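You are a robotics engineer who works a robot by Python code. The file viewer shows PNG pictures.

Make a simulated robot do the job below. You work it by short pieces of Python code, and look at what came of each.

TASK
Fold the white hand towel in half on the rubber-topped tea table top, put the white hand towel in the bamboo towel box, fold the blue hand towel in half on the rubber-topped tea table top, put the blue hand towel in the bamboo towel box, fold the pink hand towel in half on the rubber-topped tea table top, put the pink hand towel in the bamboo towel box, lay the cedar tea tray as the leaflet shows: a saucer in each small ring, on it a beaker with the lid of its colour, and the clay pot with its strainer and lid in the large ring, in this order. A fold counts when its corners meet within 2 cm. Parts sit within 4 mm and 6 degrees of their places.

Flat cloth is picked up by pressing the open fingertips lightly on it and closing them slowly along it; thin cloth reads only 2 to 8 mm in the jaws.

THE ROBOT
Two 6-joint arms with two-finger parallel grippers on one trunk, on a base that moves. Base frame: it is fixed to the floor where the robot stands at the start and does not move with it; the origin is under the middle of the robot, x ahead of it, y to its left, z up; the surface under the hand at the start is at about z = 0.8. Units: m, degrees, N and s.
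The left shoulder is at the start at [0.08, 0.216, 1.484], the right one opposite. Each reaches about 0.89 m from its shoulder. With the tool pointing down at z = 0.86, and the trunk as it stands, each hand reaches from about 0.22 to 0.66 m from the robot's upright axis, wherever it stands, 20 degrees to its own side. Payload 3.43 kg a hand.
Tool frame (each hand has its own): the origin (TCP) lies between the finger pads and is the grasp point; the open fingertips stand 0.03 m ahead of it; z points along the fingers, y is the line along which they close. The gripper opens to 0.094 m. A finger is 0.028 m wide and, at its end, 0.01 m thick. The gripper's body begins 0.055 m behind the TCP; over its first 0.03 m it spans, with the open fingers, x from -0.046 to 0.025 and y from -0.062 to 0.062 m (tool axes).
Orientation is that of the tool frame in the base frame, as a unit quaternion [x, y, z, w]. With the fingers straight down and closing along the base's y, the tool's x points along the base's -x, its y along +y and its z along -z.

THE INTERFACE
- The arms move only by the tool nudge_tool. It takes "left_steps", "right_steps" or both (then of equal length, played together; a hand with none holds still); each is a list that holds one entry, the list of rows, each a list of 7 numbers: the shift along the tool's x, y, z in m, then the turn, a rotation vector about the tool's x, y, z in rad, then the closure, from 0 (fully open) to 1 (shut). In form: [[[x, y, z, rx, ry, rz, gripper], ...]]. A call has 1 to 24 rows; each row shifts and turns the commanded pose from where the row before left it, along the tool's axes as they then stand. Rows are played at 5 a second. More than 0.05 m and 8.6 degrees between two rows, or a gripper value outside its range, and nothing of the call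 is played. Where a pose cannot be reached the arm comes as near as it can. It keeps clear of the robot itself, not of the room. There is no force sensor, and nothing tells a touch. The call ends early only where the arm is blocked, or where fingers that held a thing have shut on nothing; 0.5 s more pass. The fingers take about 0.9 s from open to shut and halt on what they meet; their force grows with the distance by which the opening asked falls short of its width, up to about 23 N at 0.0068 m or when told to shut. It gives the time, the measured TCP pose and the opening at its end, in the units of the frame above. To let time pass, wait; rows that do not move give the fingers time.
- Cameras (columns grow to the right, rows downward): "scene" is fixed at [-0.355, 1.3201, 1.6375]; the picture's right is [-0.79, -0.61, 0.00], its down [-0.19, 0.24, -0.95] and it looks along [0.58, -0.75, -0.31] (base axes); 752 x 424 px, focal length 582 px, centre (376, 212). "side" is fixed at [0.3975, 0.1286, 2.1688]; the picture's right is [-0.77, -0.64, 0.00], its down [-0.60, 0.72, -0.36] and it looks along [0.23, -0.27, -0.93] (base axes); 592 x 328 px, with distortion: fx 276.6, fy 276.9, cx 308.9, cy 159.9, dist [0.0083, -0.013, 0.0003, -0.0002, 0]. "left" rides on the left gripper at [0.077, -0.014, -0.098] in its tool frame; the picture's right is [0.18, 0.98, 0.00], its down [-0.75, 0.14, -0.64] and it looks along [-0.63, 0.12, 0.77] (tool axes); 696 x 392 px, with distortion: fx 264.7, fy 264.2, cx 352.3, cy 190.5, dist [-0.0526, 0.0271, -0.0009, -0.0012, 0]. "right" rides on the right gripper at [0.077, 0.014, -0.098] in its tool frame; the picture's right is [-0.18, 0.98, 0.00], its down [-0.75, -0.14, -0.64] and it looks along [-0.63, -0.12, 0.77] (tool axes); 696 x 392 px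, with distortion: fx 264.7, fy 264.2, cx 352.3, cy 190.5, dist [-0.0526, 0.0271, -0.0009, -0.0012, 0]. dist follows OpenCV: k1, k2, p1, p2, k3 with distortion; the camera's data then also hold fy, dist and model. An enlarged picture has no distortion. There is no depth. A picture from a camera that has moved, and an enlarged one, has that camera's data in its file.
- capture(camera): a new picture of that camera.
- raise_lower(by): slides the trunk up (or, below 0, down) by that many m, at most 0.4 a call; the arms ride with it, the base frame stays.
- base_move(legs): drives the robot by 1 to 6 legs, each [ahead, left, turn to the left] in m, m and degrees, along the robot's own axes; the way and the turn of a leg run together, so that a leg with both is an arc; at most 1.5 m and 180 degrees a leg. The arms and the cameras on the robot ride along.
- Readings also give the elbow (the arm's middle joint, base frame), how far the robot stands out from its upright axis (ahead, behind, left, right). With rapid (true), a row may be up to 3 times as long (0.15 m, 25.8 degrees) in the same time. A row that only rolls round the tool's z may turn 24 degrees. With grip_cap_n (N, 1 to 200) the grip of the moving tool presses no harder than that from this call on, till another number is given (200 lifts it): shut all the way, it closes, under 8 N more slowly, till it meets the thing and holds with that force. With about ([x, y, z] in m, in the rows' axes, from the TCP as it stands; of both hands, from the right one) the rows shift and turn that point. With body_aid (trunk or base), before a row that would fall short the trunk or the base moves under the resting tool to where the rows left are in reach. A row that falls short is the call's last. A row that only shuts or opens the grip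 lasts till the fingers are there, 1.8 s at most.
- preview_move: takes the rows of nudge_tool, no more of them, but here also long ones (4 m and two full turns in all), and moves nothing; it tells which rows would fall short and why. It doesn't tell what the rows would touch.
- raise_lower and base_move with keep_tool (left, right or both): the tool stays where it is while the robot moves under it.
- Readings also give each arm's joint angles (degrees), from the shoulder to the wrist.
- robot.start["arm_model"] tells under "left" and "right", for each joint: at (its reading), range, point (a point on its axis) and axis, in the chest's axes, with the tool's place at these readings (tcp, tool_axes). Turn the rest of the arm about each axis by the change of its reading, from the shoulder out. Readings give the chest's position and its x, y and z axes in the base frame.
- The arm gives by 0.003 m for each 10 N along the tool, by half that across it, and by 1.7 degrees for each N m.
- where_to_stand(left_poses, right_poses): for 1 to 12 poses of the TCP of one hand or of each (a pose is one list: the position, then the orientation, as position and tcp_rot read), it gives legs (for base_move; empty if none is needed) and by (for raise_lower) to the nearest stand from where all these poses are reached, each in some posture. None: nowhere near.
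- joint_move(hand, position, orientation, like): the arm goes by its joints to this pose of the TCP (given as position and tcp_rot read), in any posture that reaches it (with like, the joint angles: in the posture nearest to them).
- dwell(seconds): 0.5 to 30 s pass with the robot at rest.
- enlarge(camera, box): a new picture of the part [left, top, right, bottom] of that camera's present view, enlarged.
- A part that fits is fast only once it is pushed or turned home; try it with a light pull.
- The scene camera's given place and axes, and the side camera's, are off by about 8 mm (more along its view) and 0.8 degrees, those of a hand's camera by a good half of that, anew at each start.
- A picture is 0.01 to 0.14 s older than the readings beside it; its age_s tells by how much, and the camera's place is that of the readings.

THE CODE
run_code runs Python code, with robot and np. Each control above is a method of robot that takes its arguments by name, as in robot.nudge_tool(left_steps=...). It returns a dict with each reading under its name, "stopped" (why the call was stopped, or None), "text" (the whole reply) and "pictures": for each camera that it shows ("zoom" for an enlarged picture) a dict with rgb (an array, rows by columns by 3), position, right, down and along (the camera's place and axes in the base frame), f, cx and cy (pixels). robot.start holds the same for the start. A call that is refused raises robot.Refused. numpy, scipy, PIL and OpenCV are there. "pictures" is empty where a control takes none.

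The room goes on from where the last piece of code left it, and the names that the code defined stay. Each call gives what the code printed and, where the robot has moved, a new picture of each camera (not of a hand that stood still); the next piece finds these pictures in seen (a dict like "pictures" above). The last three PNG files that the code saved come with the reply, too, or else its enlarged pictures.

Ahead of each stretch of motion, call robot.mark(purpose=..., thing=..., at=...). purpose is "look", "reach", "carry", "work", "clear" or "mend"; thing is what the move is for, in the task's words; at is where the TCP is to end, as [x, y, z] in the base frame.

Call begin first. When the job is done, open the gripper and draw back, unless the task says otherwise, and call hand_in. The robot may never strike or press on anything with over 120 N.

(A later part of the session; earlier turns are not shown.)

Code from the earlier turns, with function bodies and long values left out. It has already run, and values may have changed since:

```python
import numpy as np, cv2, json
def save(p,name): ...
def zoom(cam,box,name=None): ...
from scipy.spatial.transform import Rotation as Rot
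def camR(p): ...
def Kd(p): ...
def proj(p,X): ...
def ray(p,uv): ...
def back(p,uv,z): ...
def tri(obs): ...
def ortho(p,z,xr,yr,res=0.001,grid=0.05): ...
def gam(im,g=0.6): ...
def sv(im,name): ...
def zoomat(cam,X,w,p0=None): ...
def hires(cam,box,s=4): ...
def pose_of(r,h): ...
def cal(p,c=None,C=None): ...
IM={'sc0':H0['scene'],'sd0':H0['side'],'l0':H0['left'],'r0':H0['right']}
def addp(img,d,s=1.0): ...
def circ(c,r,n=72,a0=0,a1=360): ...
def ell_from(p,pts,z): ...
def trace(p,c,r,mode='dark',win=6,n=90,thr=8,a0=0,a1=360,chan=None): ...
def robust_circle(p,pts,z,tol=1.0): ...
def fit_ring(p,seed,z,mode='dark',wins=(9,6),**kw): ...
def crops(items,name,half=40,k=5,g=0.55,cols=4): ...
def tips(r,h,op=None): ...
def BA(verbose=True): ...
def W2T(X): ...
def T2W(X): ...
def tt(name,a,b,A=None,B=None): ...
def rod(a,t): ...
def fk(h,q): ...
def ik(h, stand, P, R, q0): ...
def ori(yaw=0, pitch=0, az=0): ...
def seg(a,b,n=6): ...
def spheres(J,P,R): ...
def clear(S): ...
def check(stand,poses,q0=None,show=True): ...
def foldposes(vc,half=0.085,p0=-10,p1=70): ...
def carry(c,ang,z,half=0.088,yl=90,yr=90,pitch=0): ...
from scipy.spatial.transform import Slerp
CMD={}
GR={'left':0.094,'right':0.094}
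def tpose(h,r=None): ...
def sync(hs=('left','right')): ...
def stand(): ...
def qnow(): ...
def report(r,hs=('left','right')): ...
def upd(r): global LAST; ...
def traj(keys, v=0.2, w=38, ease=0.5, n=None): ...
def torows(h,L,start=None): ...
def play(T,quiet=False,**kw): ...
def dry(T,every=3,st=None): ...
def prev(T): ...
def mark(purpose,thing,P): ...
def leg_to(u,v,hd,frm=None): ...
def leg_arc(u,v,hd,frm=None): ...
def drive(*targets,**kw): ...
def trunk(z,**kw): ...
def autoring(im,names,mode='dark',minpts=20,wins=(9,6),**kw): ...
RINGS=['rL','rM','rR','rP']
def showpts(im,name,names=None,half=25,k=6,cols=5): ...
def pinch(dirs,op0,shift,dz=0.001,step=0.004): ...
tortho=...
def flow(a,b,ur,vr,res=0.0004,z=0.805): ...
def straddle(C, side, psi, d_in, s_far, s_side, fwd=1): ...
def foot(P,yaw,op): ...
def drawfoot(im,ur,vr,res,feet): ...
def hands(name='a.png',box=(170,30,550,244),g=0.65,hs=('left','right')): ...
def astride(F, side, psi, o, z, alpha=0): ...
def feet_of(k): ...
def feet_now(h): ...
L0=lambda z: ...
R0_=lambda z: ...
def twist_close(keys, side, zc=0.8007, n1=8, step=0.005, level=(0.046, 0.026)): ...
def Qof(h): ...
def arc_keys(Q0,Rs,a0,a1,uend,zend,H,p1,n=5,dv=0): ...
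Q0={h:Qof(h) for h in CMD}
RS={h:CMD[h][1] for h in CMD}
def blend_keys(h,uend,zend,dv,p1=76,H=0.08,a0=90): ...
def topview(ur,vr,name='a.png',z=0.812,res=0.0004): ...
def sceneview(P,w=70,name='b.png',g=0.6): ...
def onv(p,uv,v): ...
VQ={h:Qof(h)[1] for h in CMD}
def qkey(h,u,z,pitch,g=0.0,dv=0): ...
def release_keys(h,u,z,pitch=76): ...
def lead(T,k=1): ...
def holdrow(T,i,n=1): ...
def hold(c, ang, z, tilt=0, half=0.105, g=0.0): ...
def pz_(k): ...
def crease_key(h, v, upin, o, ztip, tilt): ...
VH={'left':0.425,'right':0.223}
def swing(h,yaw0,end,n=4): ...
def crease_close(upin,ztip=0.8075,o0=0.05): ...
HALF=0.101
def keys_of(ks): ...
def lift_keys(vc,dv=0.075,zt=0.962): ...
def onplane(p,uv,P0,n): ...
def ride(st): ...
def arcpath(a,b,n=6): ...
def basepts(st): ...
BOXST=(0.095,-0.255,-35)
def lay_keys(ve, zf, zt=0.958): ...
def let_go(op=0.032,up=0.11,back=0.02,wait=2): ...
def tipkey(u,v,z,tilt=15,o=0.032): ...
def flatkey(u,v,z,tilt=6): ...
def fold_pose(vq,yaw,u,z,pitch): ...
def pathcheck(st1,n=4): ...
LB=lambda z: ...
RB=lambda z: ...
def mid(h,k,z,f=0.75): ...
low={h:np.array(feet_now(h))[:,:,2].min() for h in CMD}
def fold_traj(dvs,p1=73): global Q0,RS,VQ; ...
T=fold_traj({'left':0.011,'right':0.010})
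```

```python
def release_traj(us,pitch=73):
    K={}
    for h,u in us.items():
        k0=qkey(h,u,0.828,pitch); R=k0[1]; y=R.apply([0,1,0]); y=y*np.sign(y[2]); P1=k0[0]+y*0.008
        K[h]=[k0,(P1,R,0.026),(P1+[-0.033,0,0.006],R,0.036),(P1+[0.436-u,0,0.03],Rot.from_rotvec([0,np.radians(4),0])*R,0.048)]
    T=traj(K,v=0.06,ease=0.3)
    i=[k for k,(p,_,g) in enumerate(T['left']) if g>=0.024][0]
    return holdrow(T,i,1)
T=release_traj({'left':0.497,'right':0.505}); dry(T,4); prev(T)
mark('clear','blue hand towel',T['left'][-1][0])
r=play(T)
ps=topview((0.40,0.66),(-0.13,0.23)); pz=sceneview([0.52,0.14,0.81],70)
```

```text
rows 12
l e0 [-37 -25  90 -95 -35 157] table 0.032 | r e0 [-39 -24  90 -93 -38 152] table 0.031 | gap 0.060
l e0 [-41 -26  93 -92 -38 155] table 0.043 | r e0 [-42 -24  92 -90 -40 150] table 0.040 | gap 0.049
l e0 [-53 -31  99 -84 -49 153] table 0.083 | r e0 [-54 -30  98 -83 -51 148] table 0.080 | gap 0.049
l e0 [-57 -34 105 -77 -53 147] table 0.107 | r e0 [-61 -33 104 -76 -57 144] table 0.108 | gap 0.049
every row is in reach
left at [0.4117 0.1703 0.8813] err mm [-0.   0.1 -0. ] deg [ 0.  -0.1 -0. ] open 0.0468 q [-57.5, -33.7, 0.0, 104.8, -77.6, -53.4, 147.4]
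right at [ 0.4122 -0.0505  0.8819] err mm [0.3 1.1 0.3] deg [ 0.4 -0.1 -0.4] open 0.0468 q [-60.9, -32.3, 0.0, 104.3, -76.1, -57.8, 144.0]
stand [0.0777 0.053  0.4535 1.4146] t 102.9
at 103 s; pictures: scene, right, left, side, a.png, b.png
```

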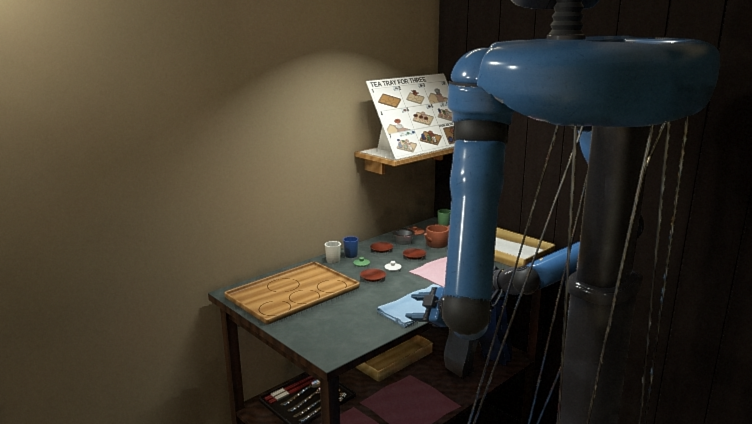

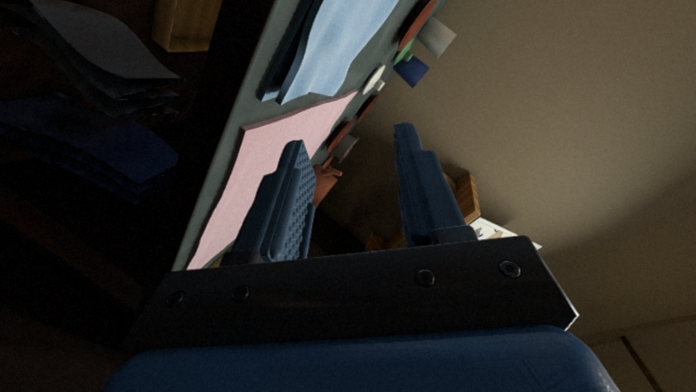

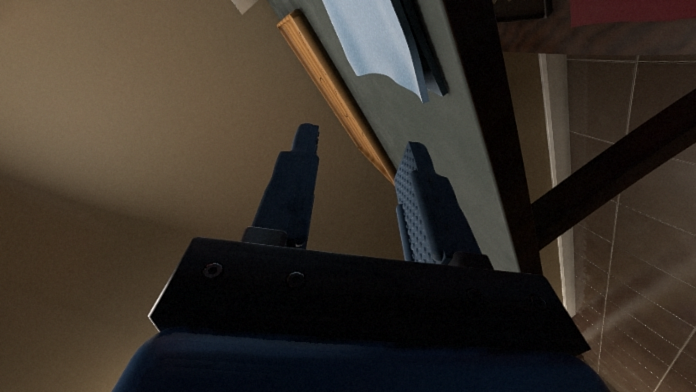

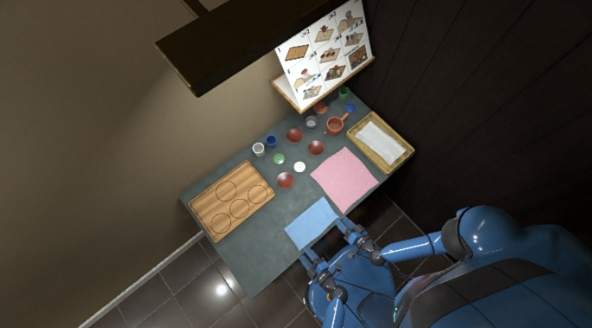

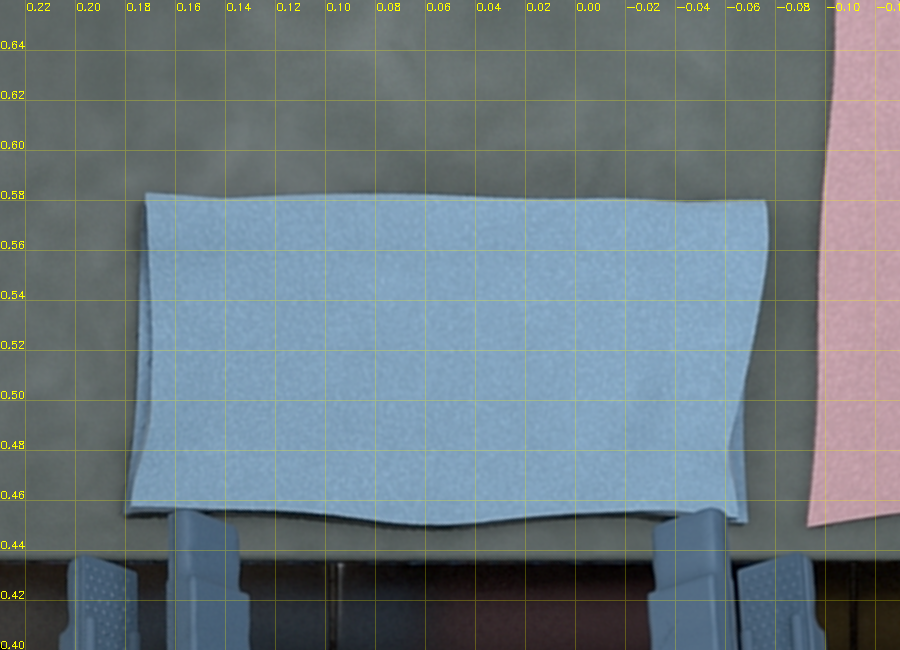

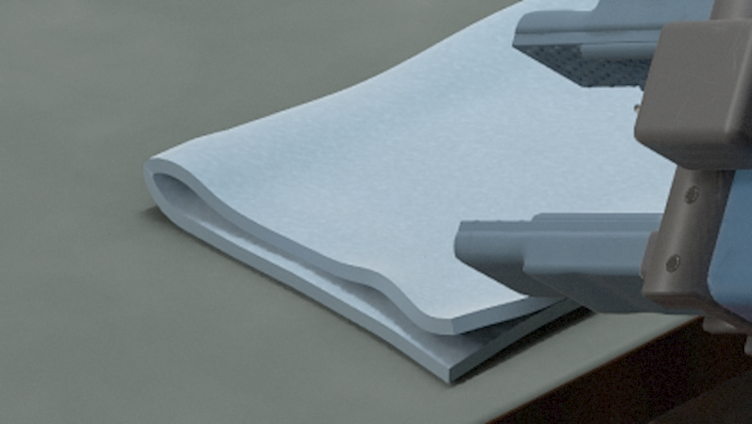

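```python
def swing2(h,yaw0,p0,end,n=4,bump=0.035):
    P0=CMD[h][0]; ks=[]
    for s in np.linspace(0,1,n+1)[1:-1]:
        P=P0+(end[0]-P0)*np.array([np.sin(s*np.pi/2),s,s])+[0,0,bump*np.sin(np.pi*s)]; ks.append((P,ori(yaw0+(90-yaw0)*s,p0+(-8-p0)*s,0),GR[h]+(end[2]-GR[h])*s))
    return ks+[end]
def peel(upin,z0=0.8095,o0=0.05,rise=0.012):
    T={}
    for h in CMD:
        os_=list(np.arange(o0,0.0135,-0.005))+[0.010,0.008,0.008,0.008]; L=[]
        for i,o in enumerate(os_):
            f=np.clip((0.036-o)/0.026,0,1)
            P,R,_=crease_key(h,VH[h],upin,o,z0+rise*f,-7); g=os_[min(i+1,len(os_)-1)]; L.append((P,R,g if g>0.012 else 0.0))
        T[h]=L
    return T
VH={'left':0.149,'right':-0.053}; UP=0.545
K={'left':swing2('left',49,69,crease_key('left',VH['left'],UP,0.05,0.842,-8)),'right':swing2('right',-45,69,crease_key('right',VH['right'],UP,0.05,0.842,-8))}
for h in K: K[h].append(crease_key(h,VH[h],UP,0.05,0.8095,-7))
T=traj(K,v=0.12,w=40,ease=0.45)
dry(T,3); print('lowest tip',[round(min(np.array(feet_of(k))[:,:,2].min() for k in (T['left'][i],T['right'][i])),3) for i in range(len(T['left']))])
prev(T)
```

```text
rows 23
l e0 [-55 -34 106 -76 -52 145] table 0.106 | r e0 [-58 -33 105 -75 -55 139] table 0.107 | gap 0.050
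l e0 [-41 -30 113 -50 -46 120] table 0.104 | r e0 [-41 -30 113 -50 -45  89] table 0.112 | gap 0.069
l e0 [-30 -23 116 -26 -55  99] table 0.112 | r e0 [-30 -23 117 -25 -54  41] table 0.119 | gap 0.064
l e0 [-24 -13 115 -14 -71  93] table 0.127 | r e0 [-23 -14 115 -13 -70   7] table 0.132 | gap 0.048
l e0 [-20  -3 108  -8 -84  93] table 0.135 | r e0 [-18  -4 109  -6 -84 -19] table 0.141 | gap 0.041
l e0 [-18   5  98  -3 -94  97] table 0.133 | r e0 [-16   5  99  -3 -94 -42] table 0.135 | gap 0.040
l e0 [ -16   13   86    0 -101  103] table 0.125 | r e0 [ -14   12   88    2 -101  -64] table 0.125 | gap 0.047
l e0 [-16  17  74   2 -98 105] table 0.084 | r e0 [-13  16  75   2 -98 -76] table 0.084 | gap 0.048
l e0 [-16  17  73   2 -96 105] table 0.076 | r e0 [-13  16  74   2 -97 -76] table 0.076 | gap 0.048
lowest tip [np.float64(0.839), np.float64(0.842), np.float64(0.846), np.float64(0.85), np.float64(0.853), np.float64(0.856), np.float64(0.858), np.float64(0.86), np.float64(0.862), np.float64(0.864), np.float64(0.865), np.float64(0.865), np.float64(0.864), np.float64(0.863), np.float64(0.861), np.float64(0.859), np.float64(0.858), np.float64(0.856), np.float64(0.85), np.float64(0.841), np.float64(0.828), np.float64(0.81), np.float64(0.802)]
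every row is in reach
at 103 s; pictures: scene, side
```

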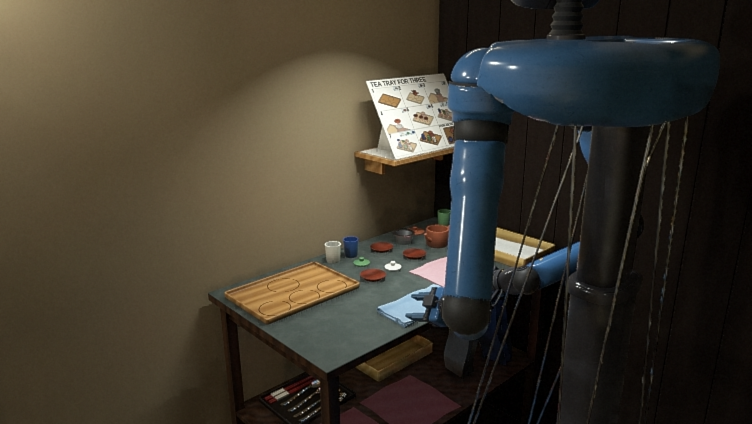

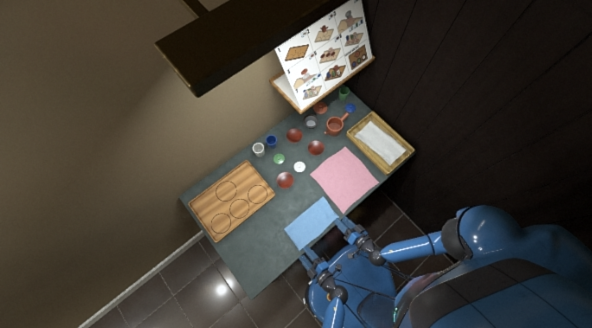

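```python
def to_crease(UP,yl=49,yr=-45,p0=69):
    K={'left':swing2('left',yl,p0,crease_key('left',VH['left'],UP,0.05,0.838,-8)),'right':swing2('right',yr,p0,crease_key('right',VH['right'],UP,0.05,0.838,-8))}
    T=traj(K,v=0.2,w=42,ease=0.35)
    for h in T: T[h]+=[crease_key(h,VH[h],UP,0.05,z,-7) for z in(0.825,0.815,0.8095)]
    return T
T=to_crease(UP); print(len(T['left']))
mark('reach','blue hand towel',T['left'][-1][0])
r=play(T)
for h in CMD: print(np.array(feet_now(h)).round(4).reshape(-1,3).tolist())
if max(np.linalg.norm(tpose(h)[0]-CMD[h][0]) for h in CMD)<0.004:
    T=peel(UP); mark('work','blue hand towel',T['left'][-1][0]); r=play(T)
hands(); pz=sceneview([0.54,0.15,0.82],70)
```

```text
24
left at [0.5736 0.1491 0.8365] err mm [0.1 0.1 0.3] deg [0.2 0.2 0. ] open 0.0496 q [-15.7, 17.1, 0.0, 72.6, 1.7, -96.6, 105.3]
right at [ 0.5738 -0.052   0.8366] err mm [0.4 1.  0.4] deg [ 0.3 -0.1  0. ] open 0.0498 q [-13.5, 15.9, 0.0, 74.2, 2.0, -96.9, -76.0]
stand [0.0777 0.0529 0.4535 1.4146] t 108.1
[[0.5452, 0.1352, 0.8098], [0.5452, 0.1632, 0.8099], [0.5353, 0.1632, 0.8111], [0.5353, 0.1352, 0.811], [0.5945, 0.1352, 0.8036], [0.5944, 0.1632, 0.8037], [0.6044, 0.1632, 0.8024], [0.6044, 0.1352, 0.8023]]
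[[0.5455, -0.0659, 0.8098], [0.5455, -0.0379, 0.8099], [0.5355, -0.0379, 0.8111], [0.5356, -0.0659, 0.811], [0.5949, -0.0658, 0.8037], [0.5949, -0.0378, 0.8039], [0.6048, -0.0378, 0.8027], [0.6048, -0.0658, 0.8025]]
left at [0.553  0.1487 0.8506] err mm [ 0.3 -0.3 -0.2] deg [ 0.2  0.2 -0.1] open 0.0088 q [-16.5, 13.4, 0.0, 80.3, 1.8, -100.6, 106.2]
right at [ 0.553  -0.052   0.8507] err mm [ 0.4  1.  -0.1] deg [ 0.3 -0.1 -0.1] open 0.0056 q [-14.1, 12.2, 0.0, 82.0, 2.1, -100.8, -75.1]
stand [0.0781 0.053  0.4535 1.4146] t 111.2
at 111 s; pictures: scene, right, left, side, a.png, b.png
```

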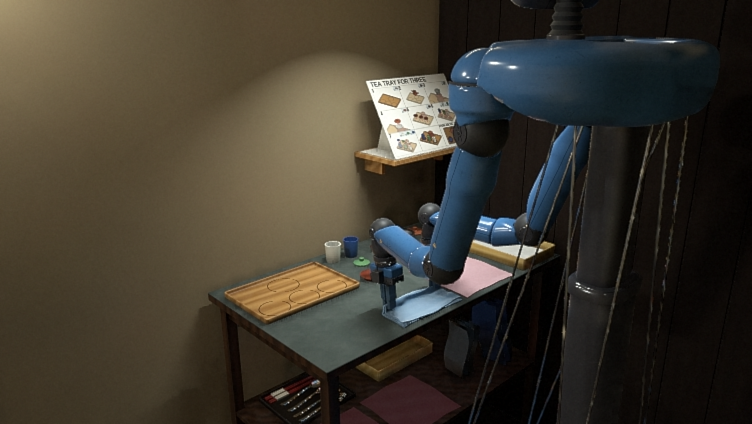

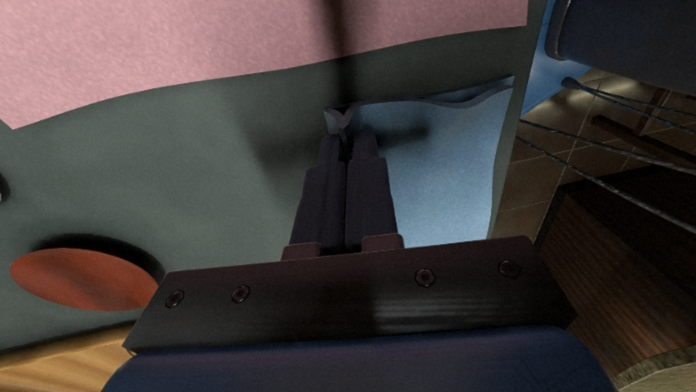

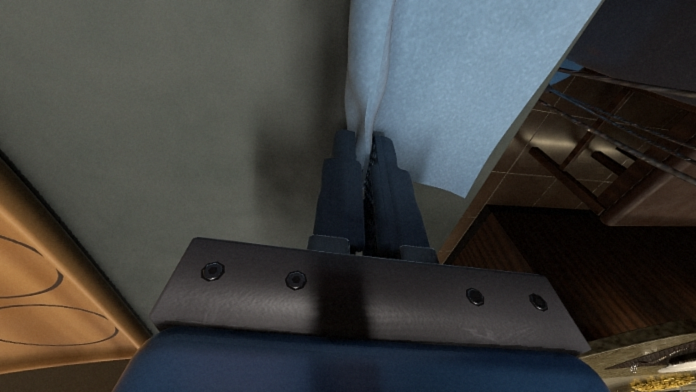

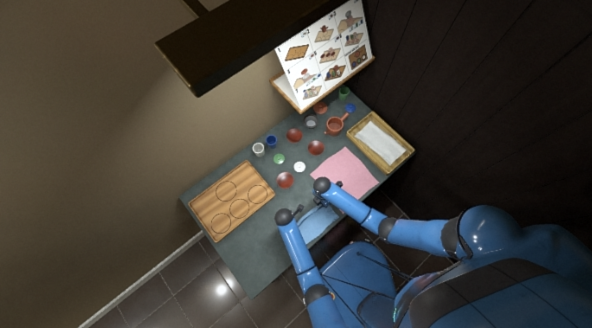

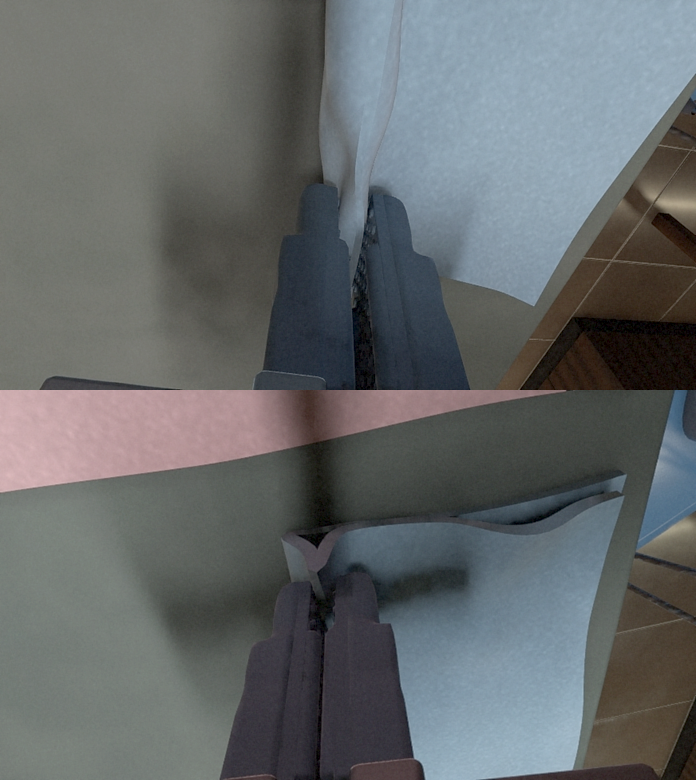

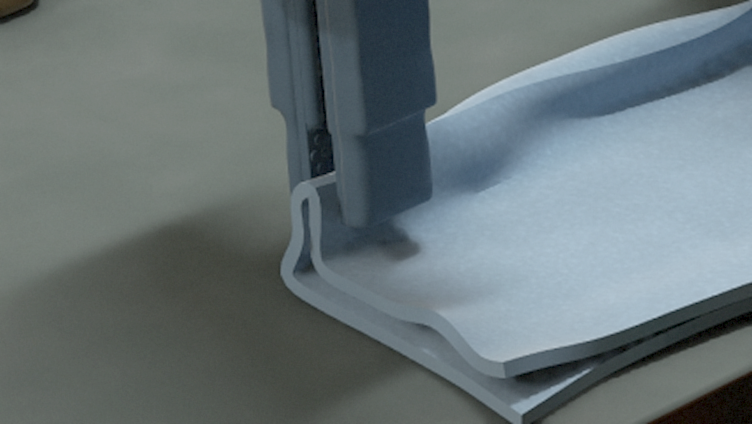

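```python
mark('carry','blue hand towel',[0.70,-0.54,0.865])
r=trunk(1.434)
def lift_keys2(vc,dv=0.085,zt=0.977,ang=-34,uc=0.585):
    return keys_of([hold((0.535,vc),0,0.875,-2,HALF),hold((0.54,vc+0.3*dv),-10,0.935,6,HALF),hold((uc,vc+dv),ang,zt,13,HALF)])
T=traj(lift_keys2(0.048),v=0.12,w=28)
dry(T); prev(T)
r=play(T)
pathcheck(BOXST)
hands(box=(100,0,600,280)); pz=sceneview([0.57,0.13,0.9],120)
```

```text
trunk [0.0782 0.053  0.4535 1.4339] {'left': array([0.553 , 0.1492, 0.8696]), 'right': array([ 0.5527, -0.0515,  0.8696])}
rows 12
l e0 [ -17   12   83    2 -101  106] table 0.115 | r e0 [ -14   11   84    2 -101  -75] table 0.115 | gap 0.047
l e0 [ -17    7   99    0 -105  103] table 0.171 | r e0 [ -17    5  102    0 -106  -69] table 0.171 | gap 0.048
l e0 [ -12    8  107    1 -107   87] table 0.216 | r e0 [ -25    5  111   -5 -110  -52] table 0.216 | gap 0.047
l e0 [  -5   14  103    5 -106   67] table 0.239 | r e0 [ -33   10  109  -11 -113  -32] table 0.239 | gap 0.046
l e0 [  -3   17   99    7 -105   61] table 0.241 | r e0 [ -36   11  107  -13 -114  -25] table 0.241 | gap 0.048
every row is in reach
left at [0.6348 0.2207 1.007 ] err mm [-1.1  0.2  0.8] deg [0.1 0.  0.3] open 0.0088 q [-3.5, 16.8, 0.0, 99.7, 6.7, -105.2, 61.7]
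right at [0.5229 0.0531 1.0071] err mm [-0.   0.   0.9] deg [-0.  -0.2  0.2] open 0.0052 q [-36.1, 11.5, 0.0, 107.4, -13.4, -113.7, -25.6]
stand [0.0777 0.0528 0.4535 1.4339] t 115.1
[ 0.1   -0.022 -8.41 ] base u 0.350 v -0.348 [0.677 0.057 1.006] [ 0.54  -0.091  1.006] l e0 [  -3   17   99    7 -105   61] table 0.241 | r e0 [ -36   11  107  -13 -114  -25] table 0.241 | gap 0.048
[  0.11   -0.1   -17.273] base u 0.386 v -0.440 [ 0.693 -0.11   1.006] [ 0.534 -0.235  1.006] l e0 [  -3   17   99    7 -105   61] shelf 0.119 | r e0 [ -36   11  107  -13 -114  -25] table 0.241 | gap 0.048
[  0.109  -0.178 -26.137] base u 0.410 v -0.524 [ 0.683 -0.278  1.006] [ 0.507 -0.377  1.006] l e0 [  -3   17   99    7 -105   61] shelf 0.117 | r e0 [ -36   11  107  -13 -114  -25] wallR 0.169 | gap 0.048
[  0.095  -0.255 -35.   ] base u 0.415 v -0.598 [ 0.647 -0.442  1.006] [ 0.458 -0.513  1.006] l e0 [  -3   17   99    7 -105   61] wallR 0.151 | r e0 [ -36   11  107  -13 -114  -25] wallR 0.080 | gap 0.048
at 116 s; pictures: scene, right, left, side, a.png, b.png
```

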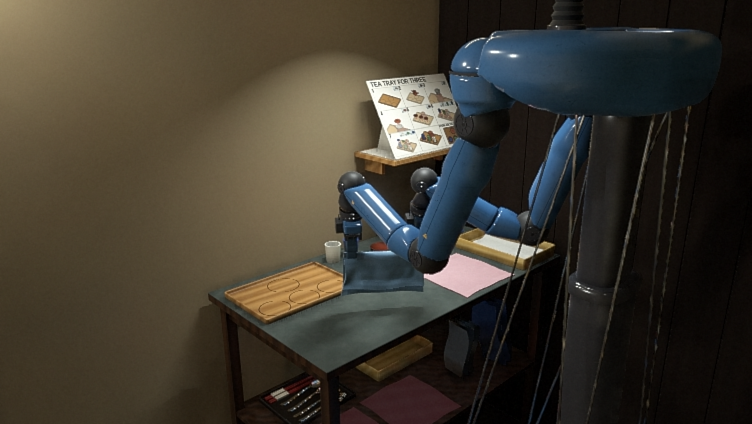

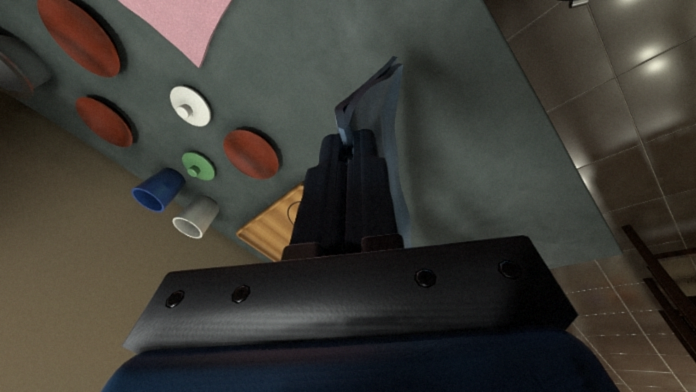

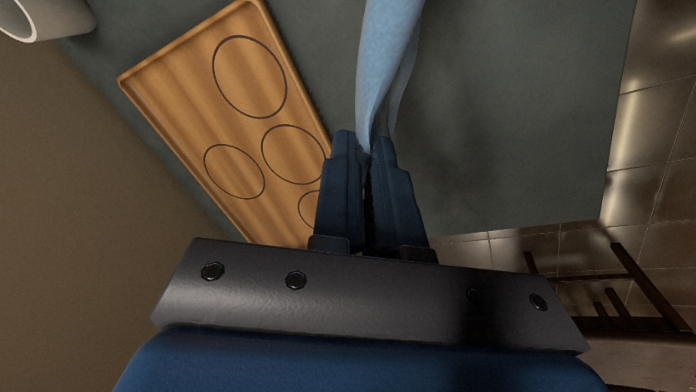

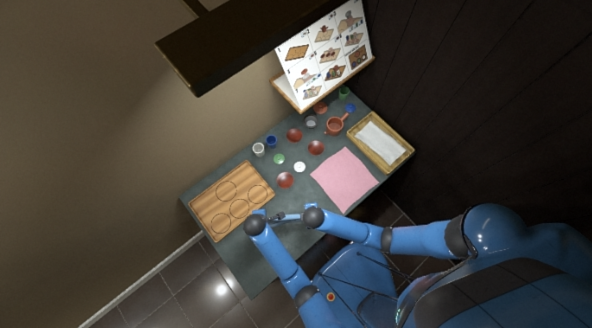

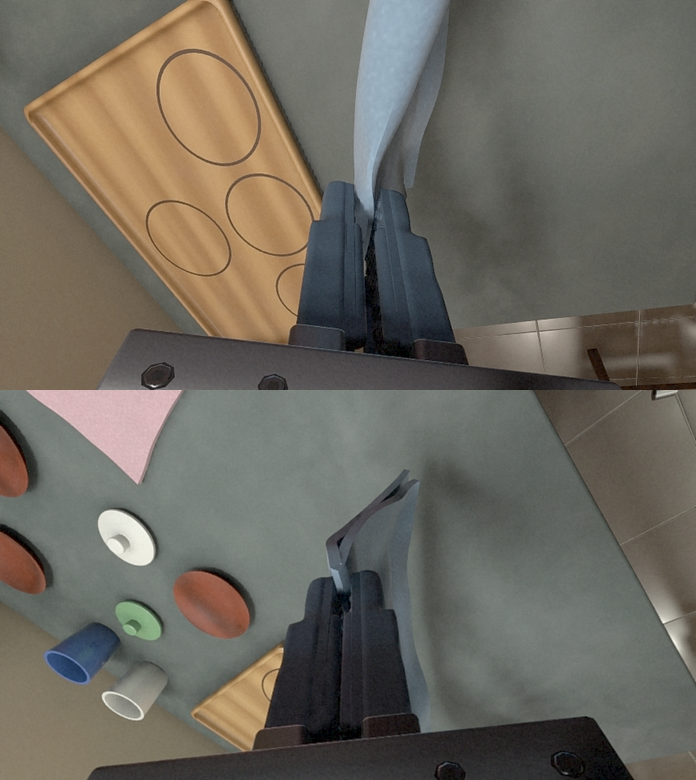

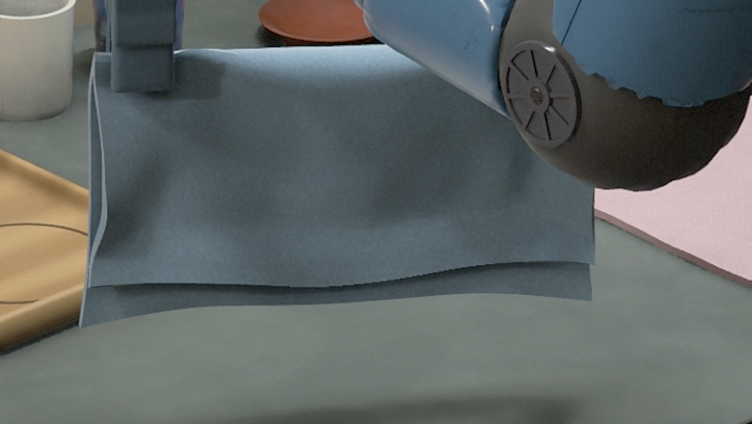

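```python
pr_=cal(zoom('right',(330,20,450,130)),'right'); pl_=cal(zoom('left',(330,60,470,170)),'left')
sv(gam(np.vstack([pr_['rgb'],pl_['rgb']]),0.5),'a.png')
for h in CMD:
    P,R=tpose(h); print(h,'tip',P+R.apply([0,0,0.03]))
nn=Rot.from_euler('z',-34,degrees=True).apply([1,0,0]); P,R=tpose('left'); tipl=P+R.apply([0,0,0.03])
for off in(0,-0.01,-0.02): print(off,onplane(pz,[(80,326),(87,286),(591,300),(595,264),(330,303),(320,287)],tipl+nn*off,nn)[:,2])
```

```text
left tip [0.6404 0.217  0.9778]
right tip [0.5286 0.0493 0.9779]
0 [0.8495 0.8702 0.8427 0.8619 0.8517 0.8606]
-0.01 [0.8545 0.8751 0.8477 0.8668 0.8567 0.8655]
-0.02 [0.8595 0.88   0.8528 0.8717 0.8616 0.8704]
at 117 s; pictures: a.png
```

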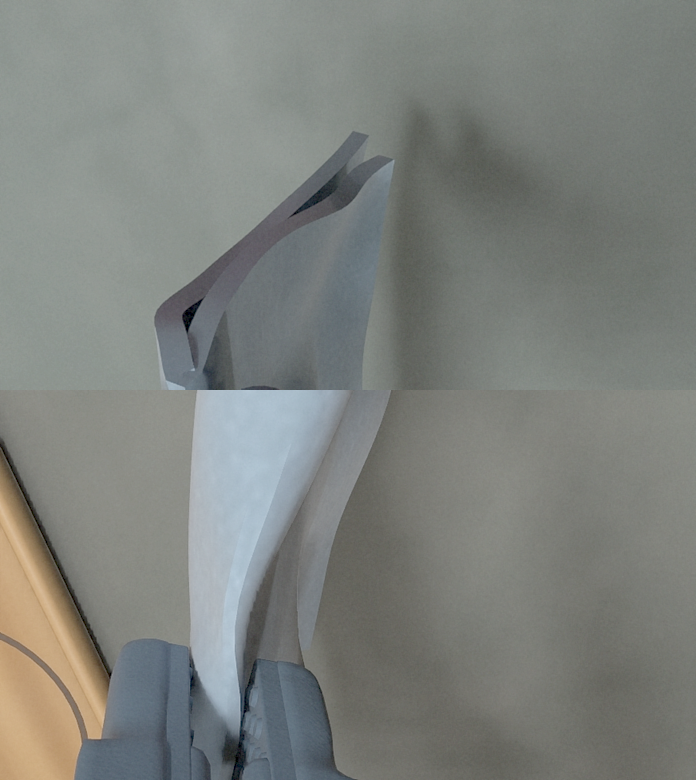

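```python
P,R=tpose('right'); tipr=P+R.apply([0,0,0.03]); dd=Rot.from_euler('z',-34,degrees=True).apply([0,1,0])
for nm,a,b in(('under',(591,300),(368,135)),('top',(595,264),(394,160))):
    X,e=tri([(pz,a),(pr_,b)]); X=W2T(X); print(nm,X,'below tips',round(tipr[2]-X[2],4),'off',round((X-tipr)@nn,4),'along',round((X-tipr)@dd,4),np.round(e,4))
mark('carry','blue hand towel',[0.70,-0.54,0.865])
r=drive(BOXST); print({h:CMD[h][0] for h in CMD},r['left_opening'],r['right_opening'])
pz=sceneview([0.57,-0.47,0.87],110)
```

```text
under [0.5106 0.0445 0.8485] below tips 0.1293 off -0.0122 along -0.014 [0.0006 0.0006]
top [0.5039 0.0493 0.8716] below tips 0.1063 off -0.0204 along -0.0138 [0.0004 0.0004]
legs [[0.11, -0.293, -35.454]] stand [  0.0938  -0.2574 -35.119    1.4339] [0.0482, -0.2729, -45.0] t 120.1
{'left': array([ 0.6448, -0.4444,  1.0067]), 'right': array([ 0.456 , -0.5158,  1.0067])} 0.005 0.0052
at 120 s; pictures: scene, right, left, side, b.png
```

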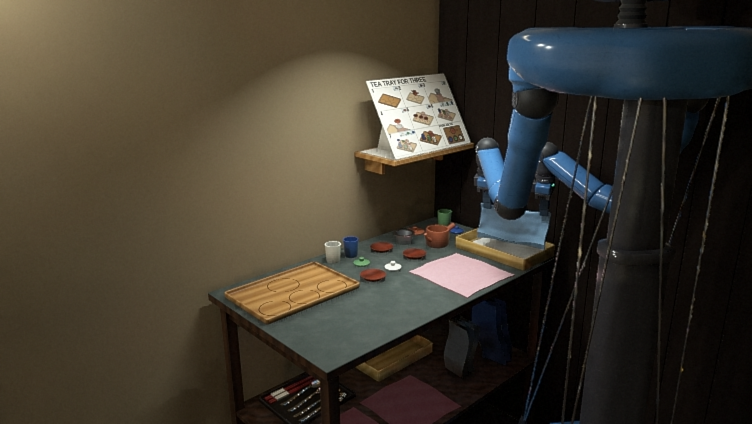

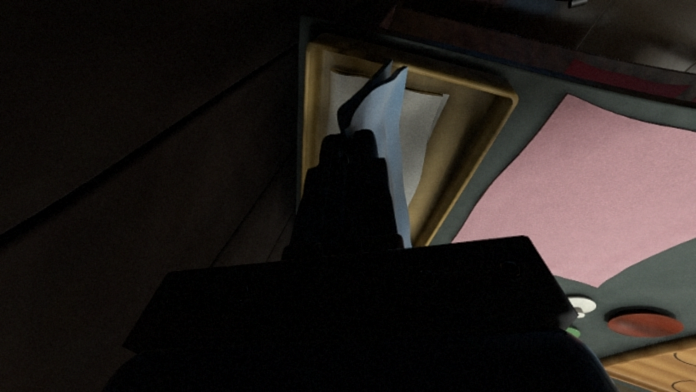

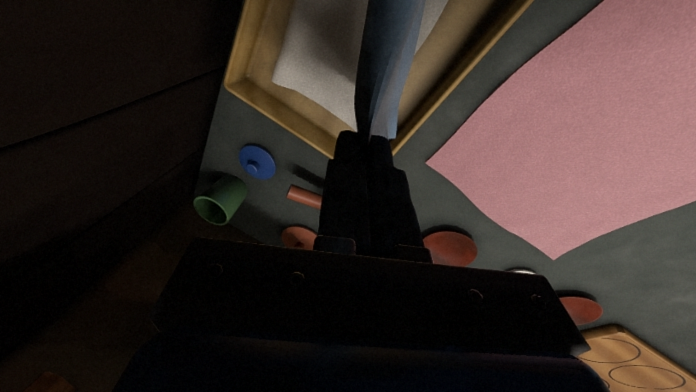

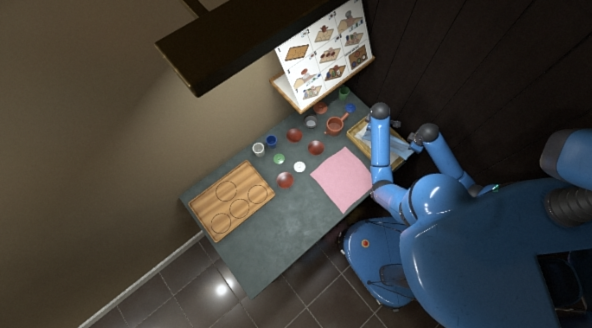

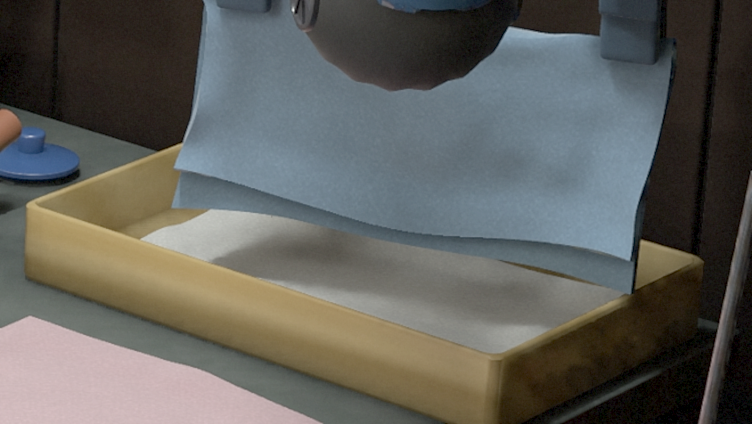

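```python
T=traj(keys_of([hold((0.594,-0.455),-86,0.974,10,HALF),hold((0.60,-0.447),-90,0.945,9,HALF),hold((0.60,-0.436),-90,0.925,8,HALF),hold((0.60,-0.436),-90,0.910,8,HALF)]),v=0.08,w=28)
dry(T,2); prev(T)
r=play(T)
hands(box=(200,0,640,248),g=0.5); pz=sceneview([0.6,-0.45,0.85],110)
```

```text
rows 12
l e0 [  -3   17   99    7 -105   61] wallR 0.149 | r e0 [ -37   12  106  -13 -114  -24] wallR 0.080 | gap 0.047
l e0 [  -1   21   94    8 -105   53] shelf 0.130 | r e0 [ -39   15  102  -13 -115  -15] wallR 0.097 | gap 0.047
l e0 [   0   24   89    8 -105   45] shelf 0.112 | r e0 [ -42   18   97  -12 -115   -6] wallR 0.097 | gap 0.044
l e0 [   1   26   84    8 -104   39] shelf 0.100 | r e0 [ -43   20   93  -10 -114    2] wallR 0.097 | gap 0.029
l e0 [   1   25   80    7 -100   35] shelf 0.096 | r e0 [ -44   20   88   -9 -109    6] wallR 0.097 | gap 0.018
l e0 [  2  24  77   7 -97  35] shelf 0.096 | r e0 [ -44   19   85   -8 -105    7] wallR 0.097 | gap 0.017
l e0 [  2  24  77   7 -96  34] shelf 0.096 | r e0 [ -44   19   85   -8 -105    7] wallR 0.097 | gap 0.016
every row is in reach
left at [ 0.7018 -0.431   0.9397] err mm [ 0.8  0.8 -0. ] deg [0.  0.1 0.4] open 0.005 q [1.6, 24.3, 0.0, 76.7, 6.7, -96.5, 35.0]
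right at [ 0.4996 -0.4309  0.9397] err mm [ 0.6  0.9 -0. ] deg [-0.1  0.2  0.1] open 0.0052 q [-44.4, 19.1, 0.0, 84.6, -8.2, -105.1, 7.2]
stand [  0.0946  -0.256  -35.0947   1.4339] t 124.4
at 124 s; pictures: scene, right, left, side, a.png, b.png
```

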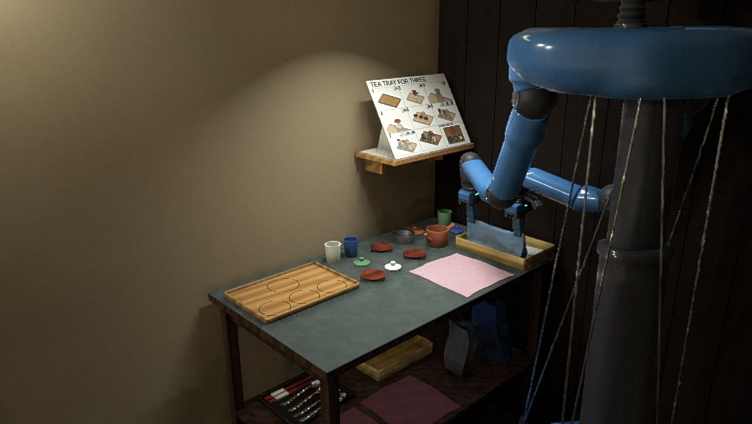

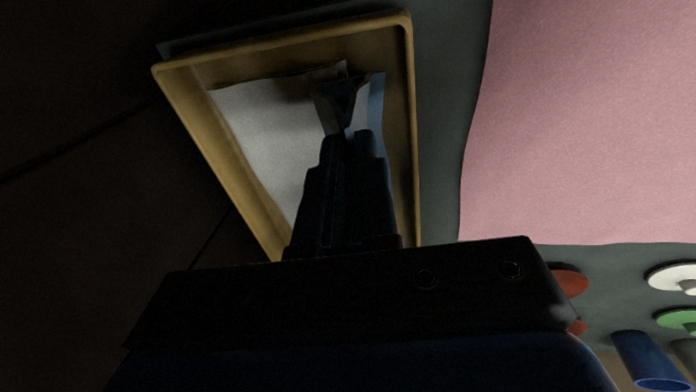

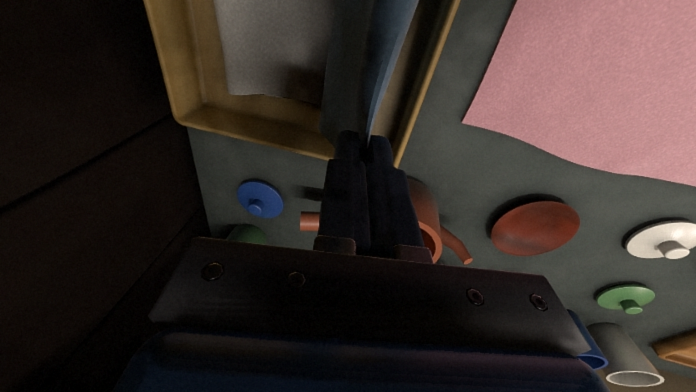

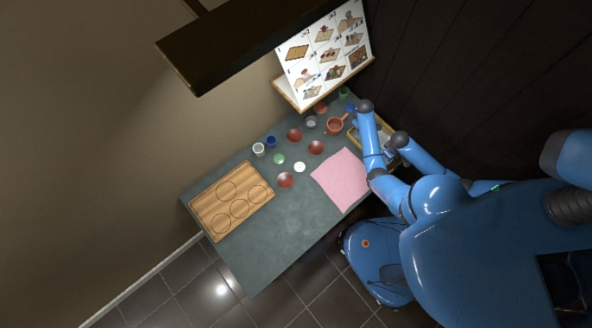

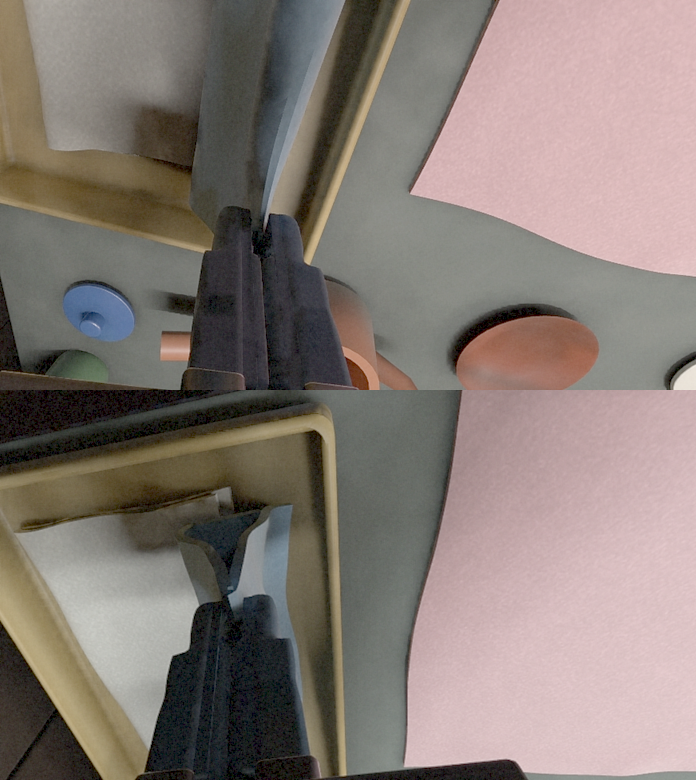

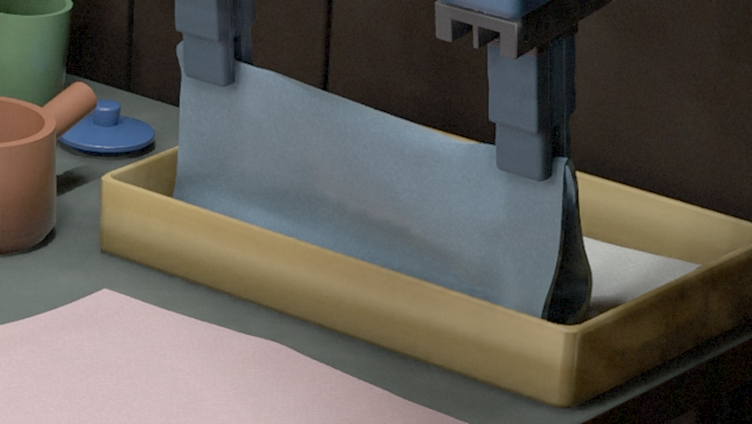

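```python
pr_=cal(zoom('right',(300,50,420,118)),'right'); sv(gam(pr_['rgb'],0.4),'a.png')
q=cal(zoom('right',(200,0,640,248)),'right')
for z in(0.808,0.815): print(W2T(back(q,[(291,115),(262,117)],z)))
```

```text
[[ 0.4886 -0.4207  0.808 ]
 [ 0.4874 -0.4359  0.808 ]]
[[ 0.4865 -0.4201  0.815 ]
 [ 0.4854 -0.4349  0.815 ]]
at 124 s; pictures: a.png
```

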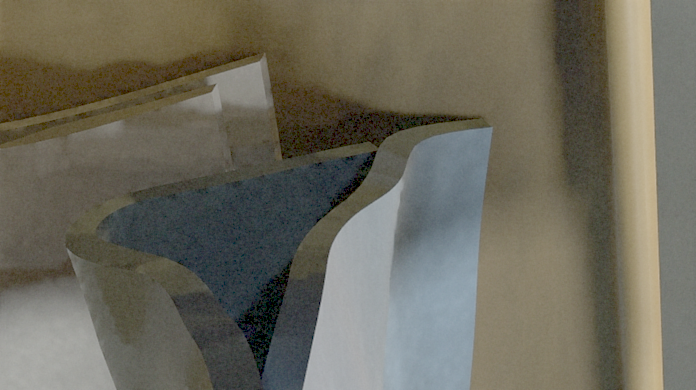

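```python
T=traj(keys_of([hold((0.599,-0.462),-90,0.908,9,HALF),hold((0.599,-0.495),-90,0.891,11,HALF),hold((0.599,-0.521),-90,0.862,13,HALF),hold((0.599,-0.530),-90,0.839,14,HALF)]),v=0.08,w=28)
dry(T,4)
mark('carry','blue hand towel',T['left'][-1][0])
r=play(T)
def boxlook(z=0.818):
    pl=hires('left',[200,0,660,300],2.5); pr=hires('right',[200,0,660,260],2.5)
    sv(np.hstack([tortho(cal(pl),z,(0.60,0.77),(-0.60,-0.39),0.0003,g=0.5),tortho(cal(pr),z,(0.44,0.61),(-0.60,-0.39),0.0003,g=0.45)]),'a.png'); return cal(pl),cal(pr)
pl,pr=boxlook(); ps=topview((0.42,0.78),(-0.64,-0.36),'c.png',0.818,0.0005); sv(gam(pr['rgb'],0.45),'b.png')
```

```text
rows 11
l e0 [  1  25  76   7 -96  35] shelf 0.096 | r e0 [ -44   19   85   -8 -105    7] wallR 0.098 | gap 0.018
l e0 [ -3  29  67   8 -89  38] shelf 0.098 | r e0 [ -39   18   84  -11 -102    2] wallR 0.098 | gap 0.027
l e0 [ -5  33  51  11 -75  38] box 0.070 | r e0 [-36  17  76 -13 -93   0] box 0.070 | gap 0.038
l e0 [ -5  34  46  11 -72  37] box 0.057 | r e0 [-36  17  73 -14 -91   0] box 0.057 | gap 0.041
left at [ 0.7005 -0.5222  0.8693] err mm [0.5 0.6 1.2] deg [ 0.  -0.   0.3] open 0.005 q [-4.7, 34.3, 0.0, 46.6, 11.1, -72.1, 37.5]
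right at [ 0.499  -0.5226  0.8683] err mm [1.  0.2 0.2] deg [ 0.1 -0.   0.2] open 0.0052 q [-35.8, 17.6, 0.0, 73.2, -14.0, -90.9, 0.2]
stand [  0.0945  -0.2561 -35.0947   1.4339] t 127.1
at 127 s; pictures: scene, right, left, side, a.png, c.png, b.png
```

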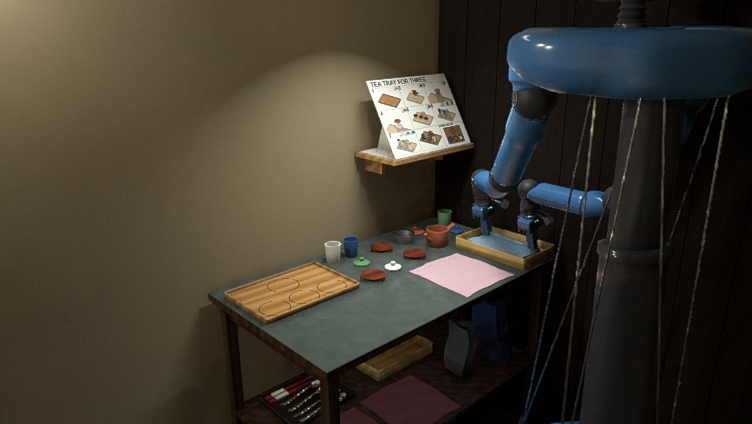

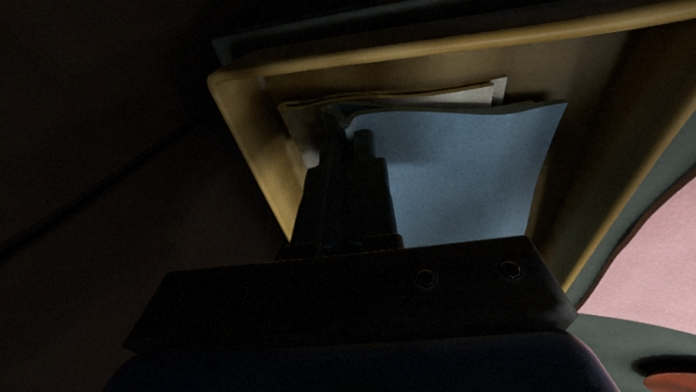

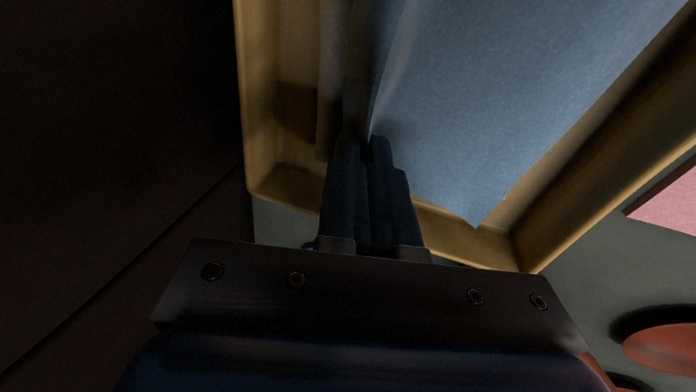

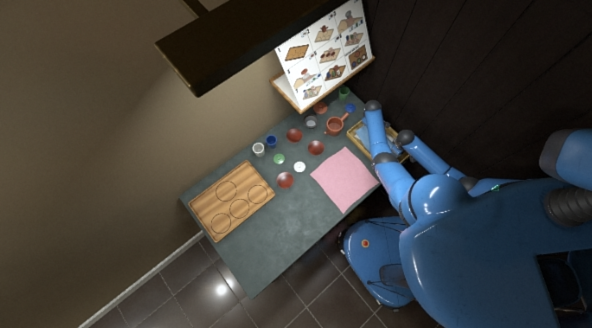

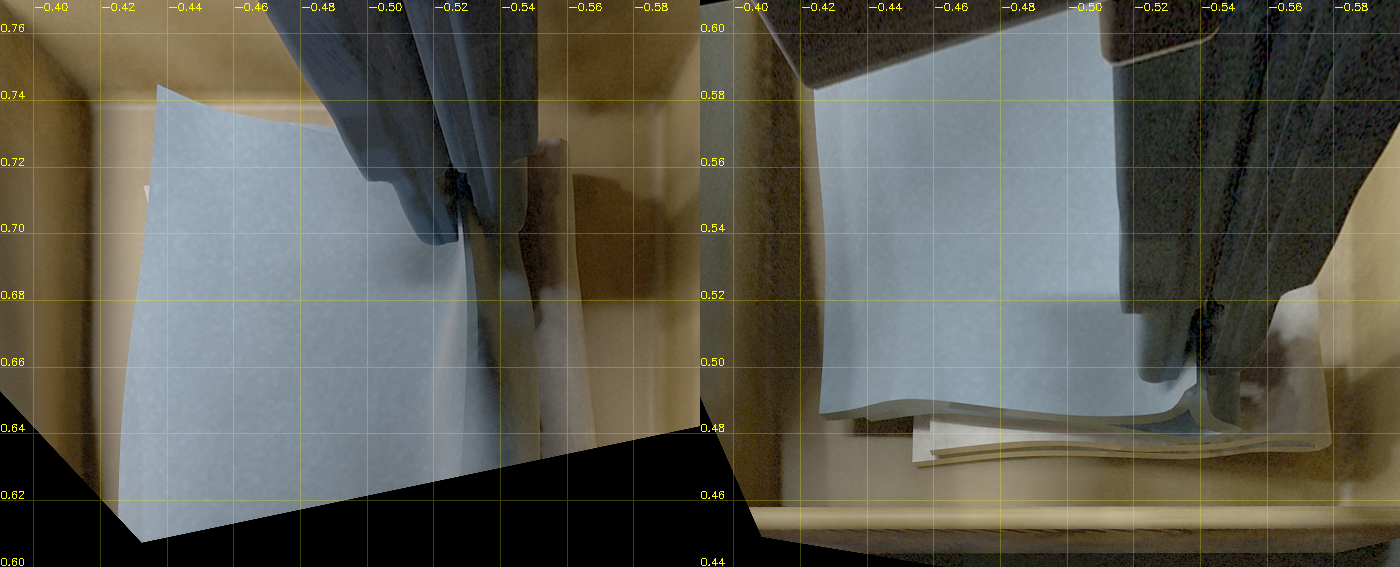

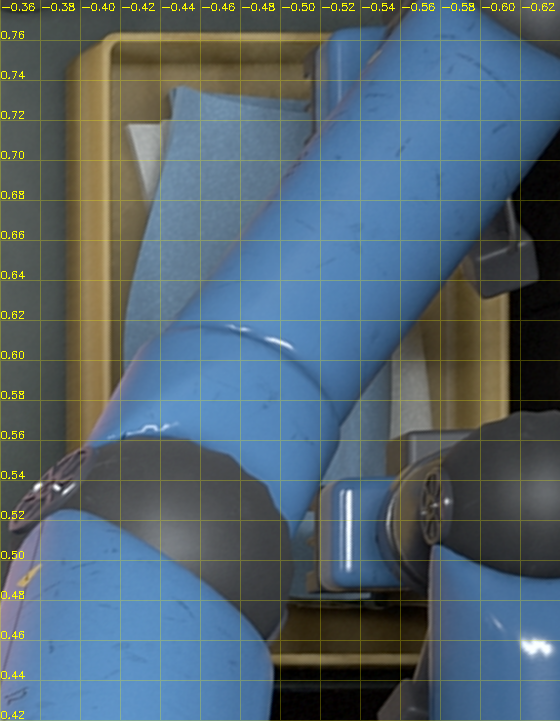

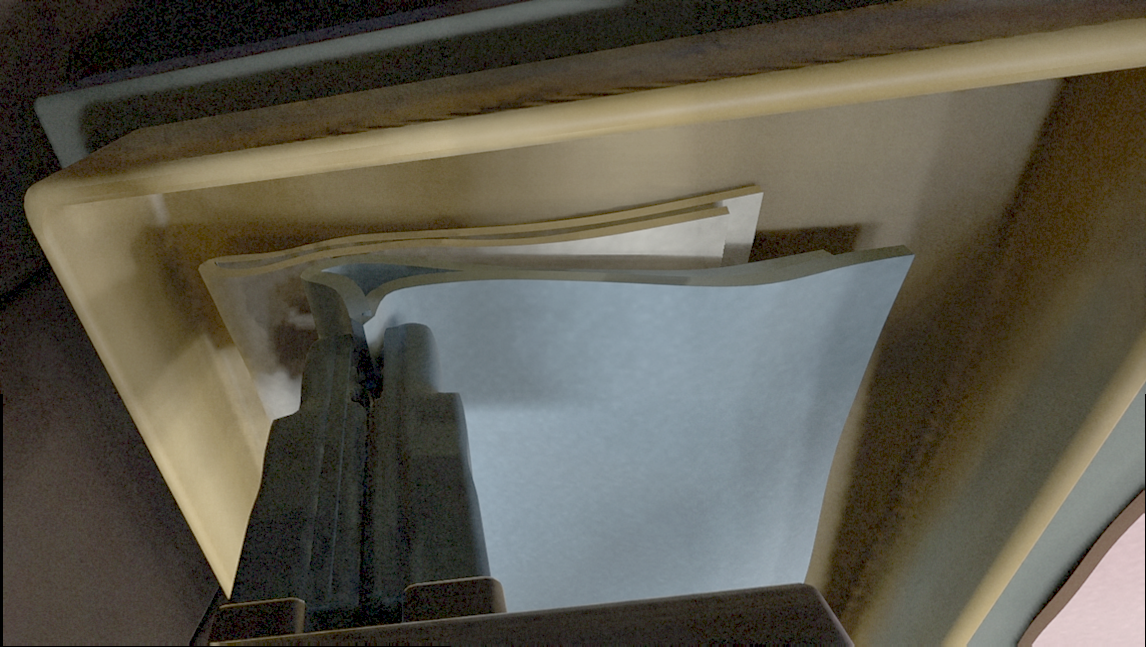

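```python
P_={h:CMD[h] for h in CMD}; P_['right']=(P_['right'][0]+[0,-0.009,0],P_['right'][1])
mark('carry','blue hand towel',P_['right'][0])
r=play(traj({'right':[(*P_['right'],0.0)]},v=0.03,ease=0.2))
pr=hires('right',[440,70,600,160],4); sv(gam(pr['rgb'],0.45),'b.png')
sv(tortho(cal(pr),0.816,(0.46,0.53),(-0.50,-0.40),0.0002,g=0.45),'a.png')
```

```text
right at [ 0.4988 -0.5307  0.8681] err mm [ 0.8  1.  -0. ] deg [ 0.  -0.   0.3] open 0.0052 q [-34.7, 17.6, 0.0, 73.2, -13.9, -90.7, -0.8]
stand [  0.0945  -0.2561 -35.0987   1.4339] t 127.9
at 128 s; pictures: scene, right, side, b.png, a.png
```

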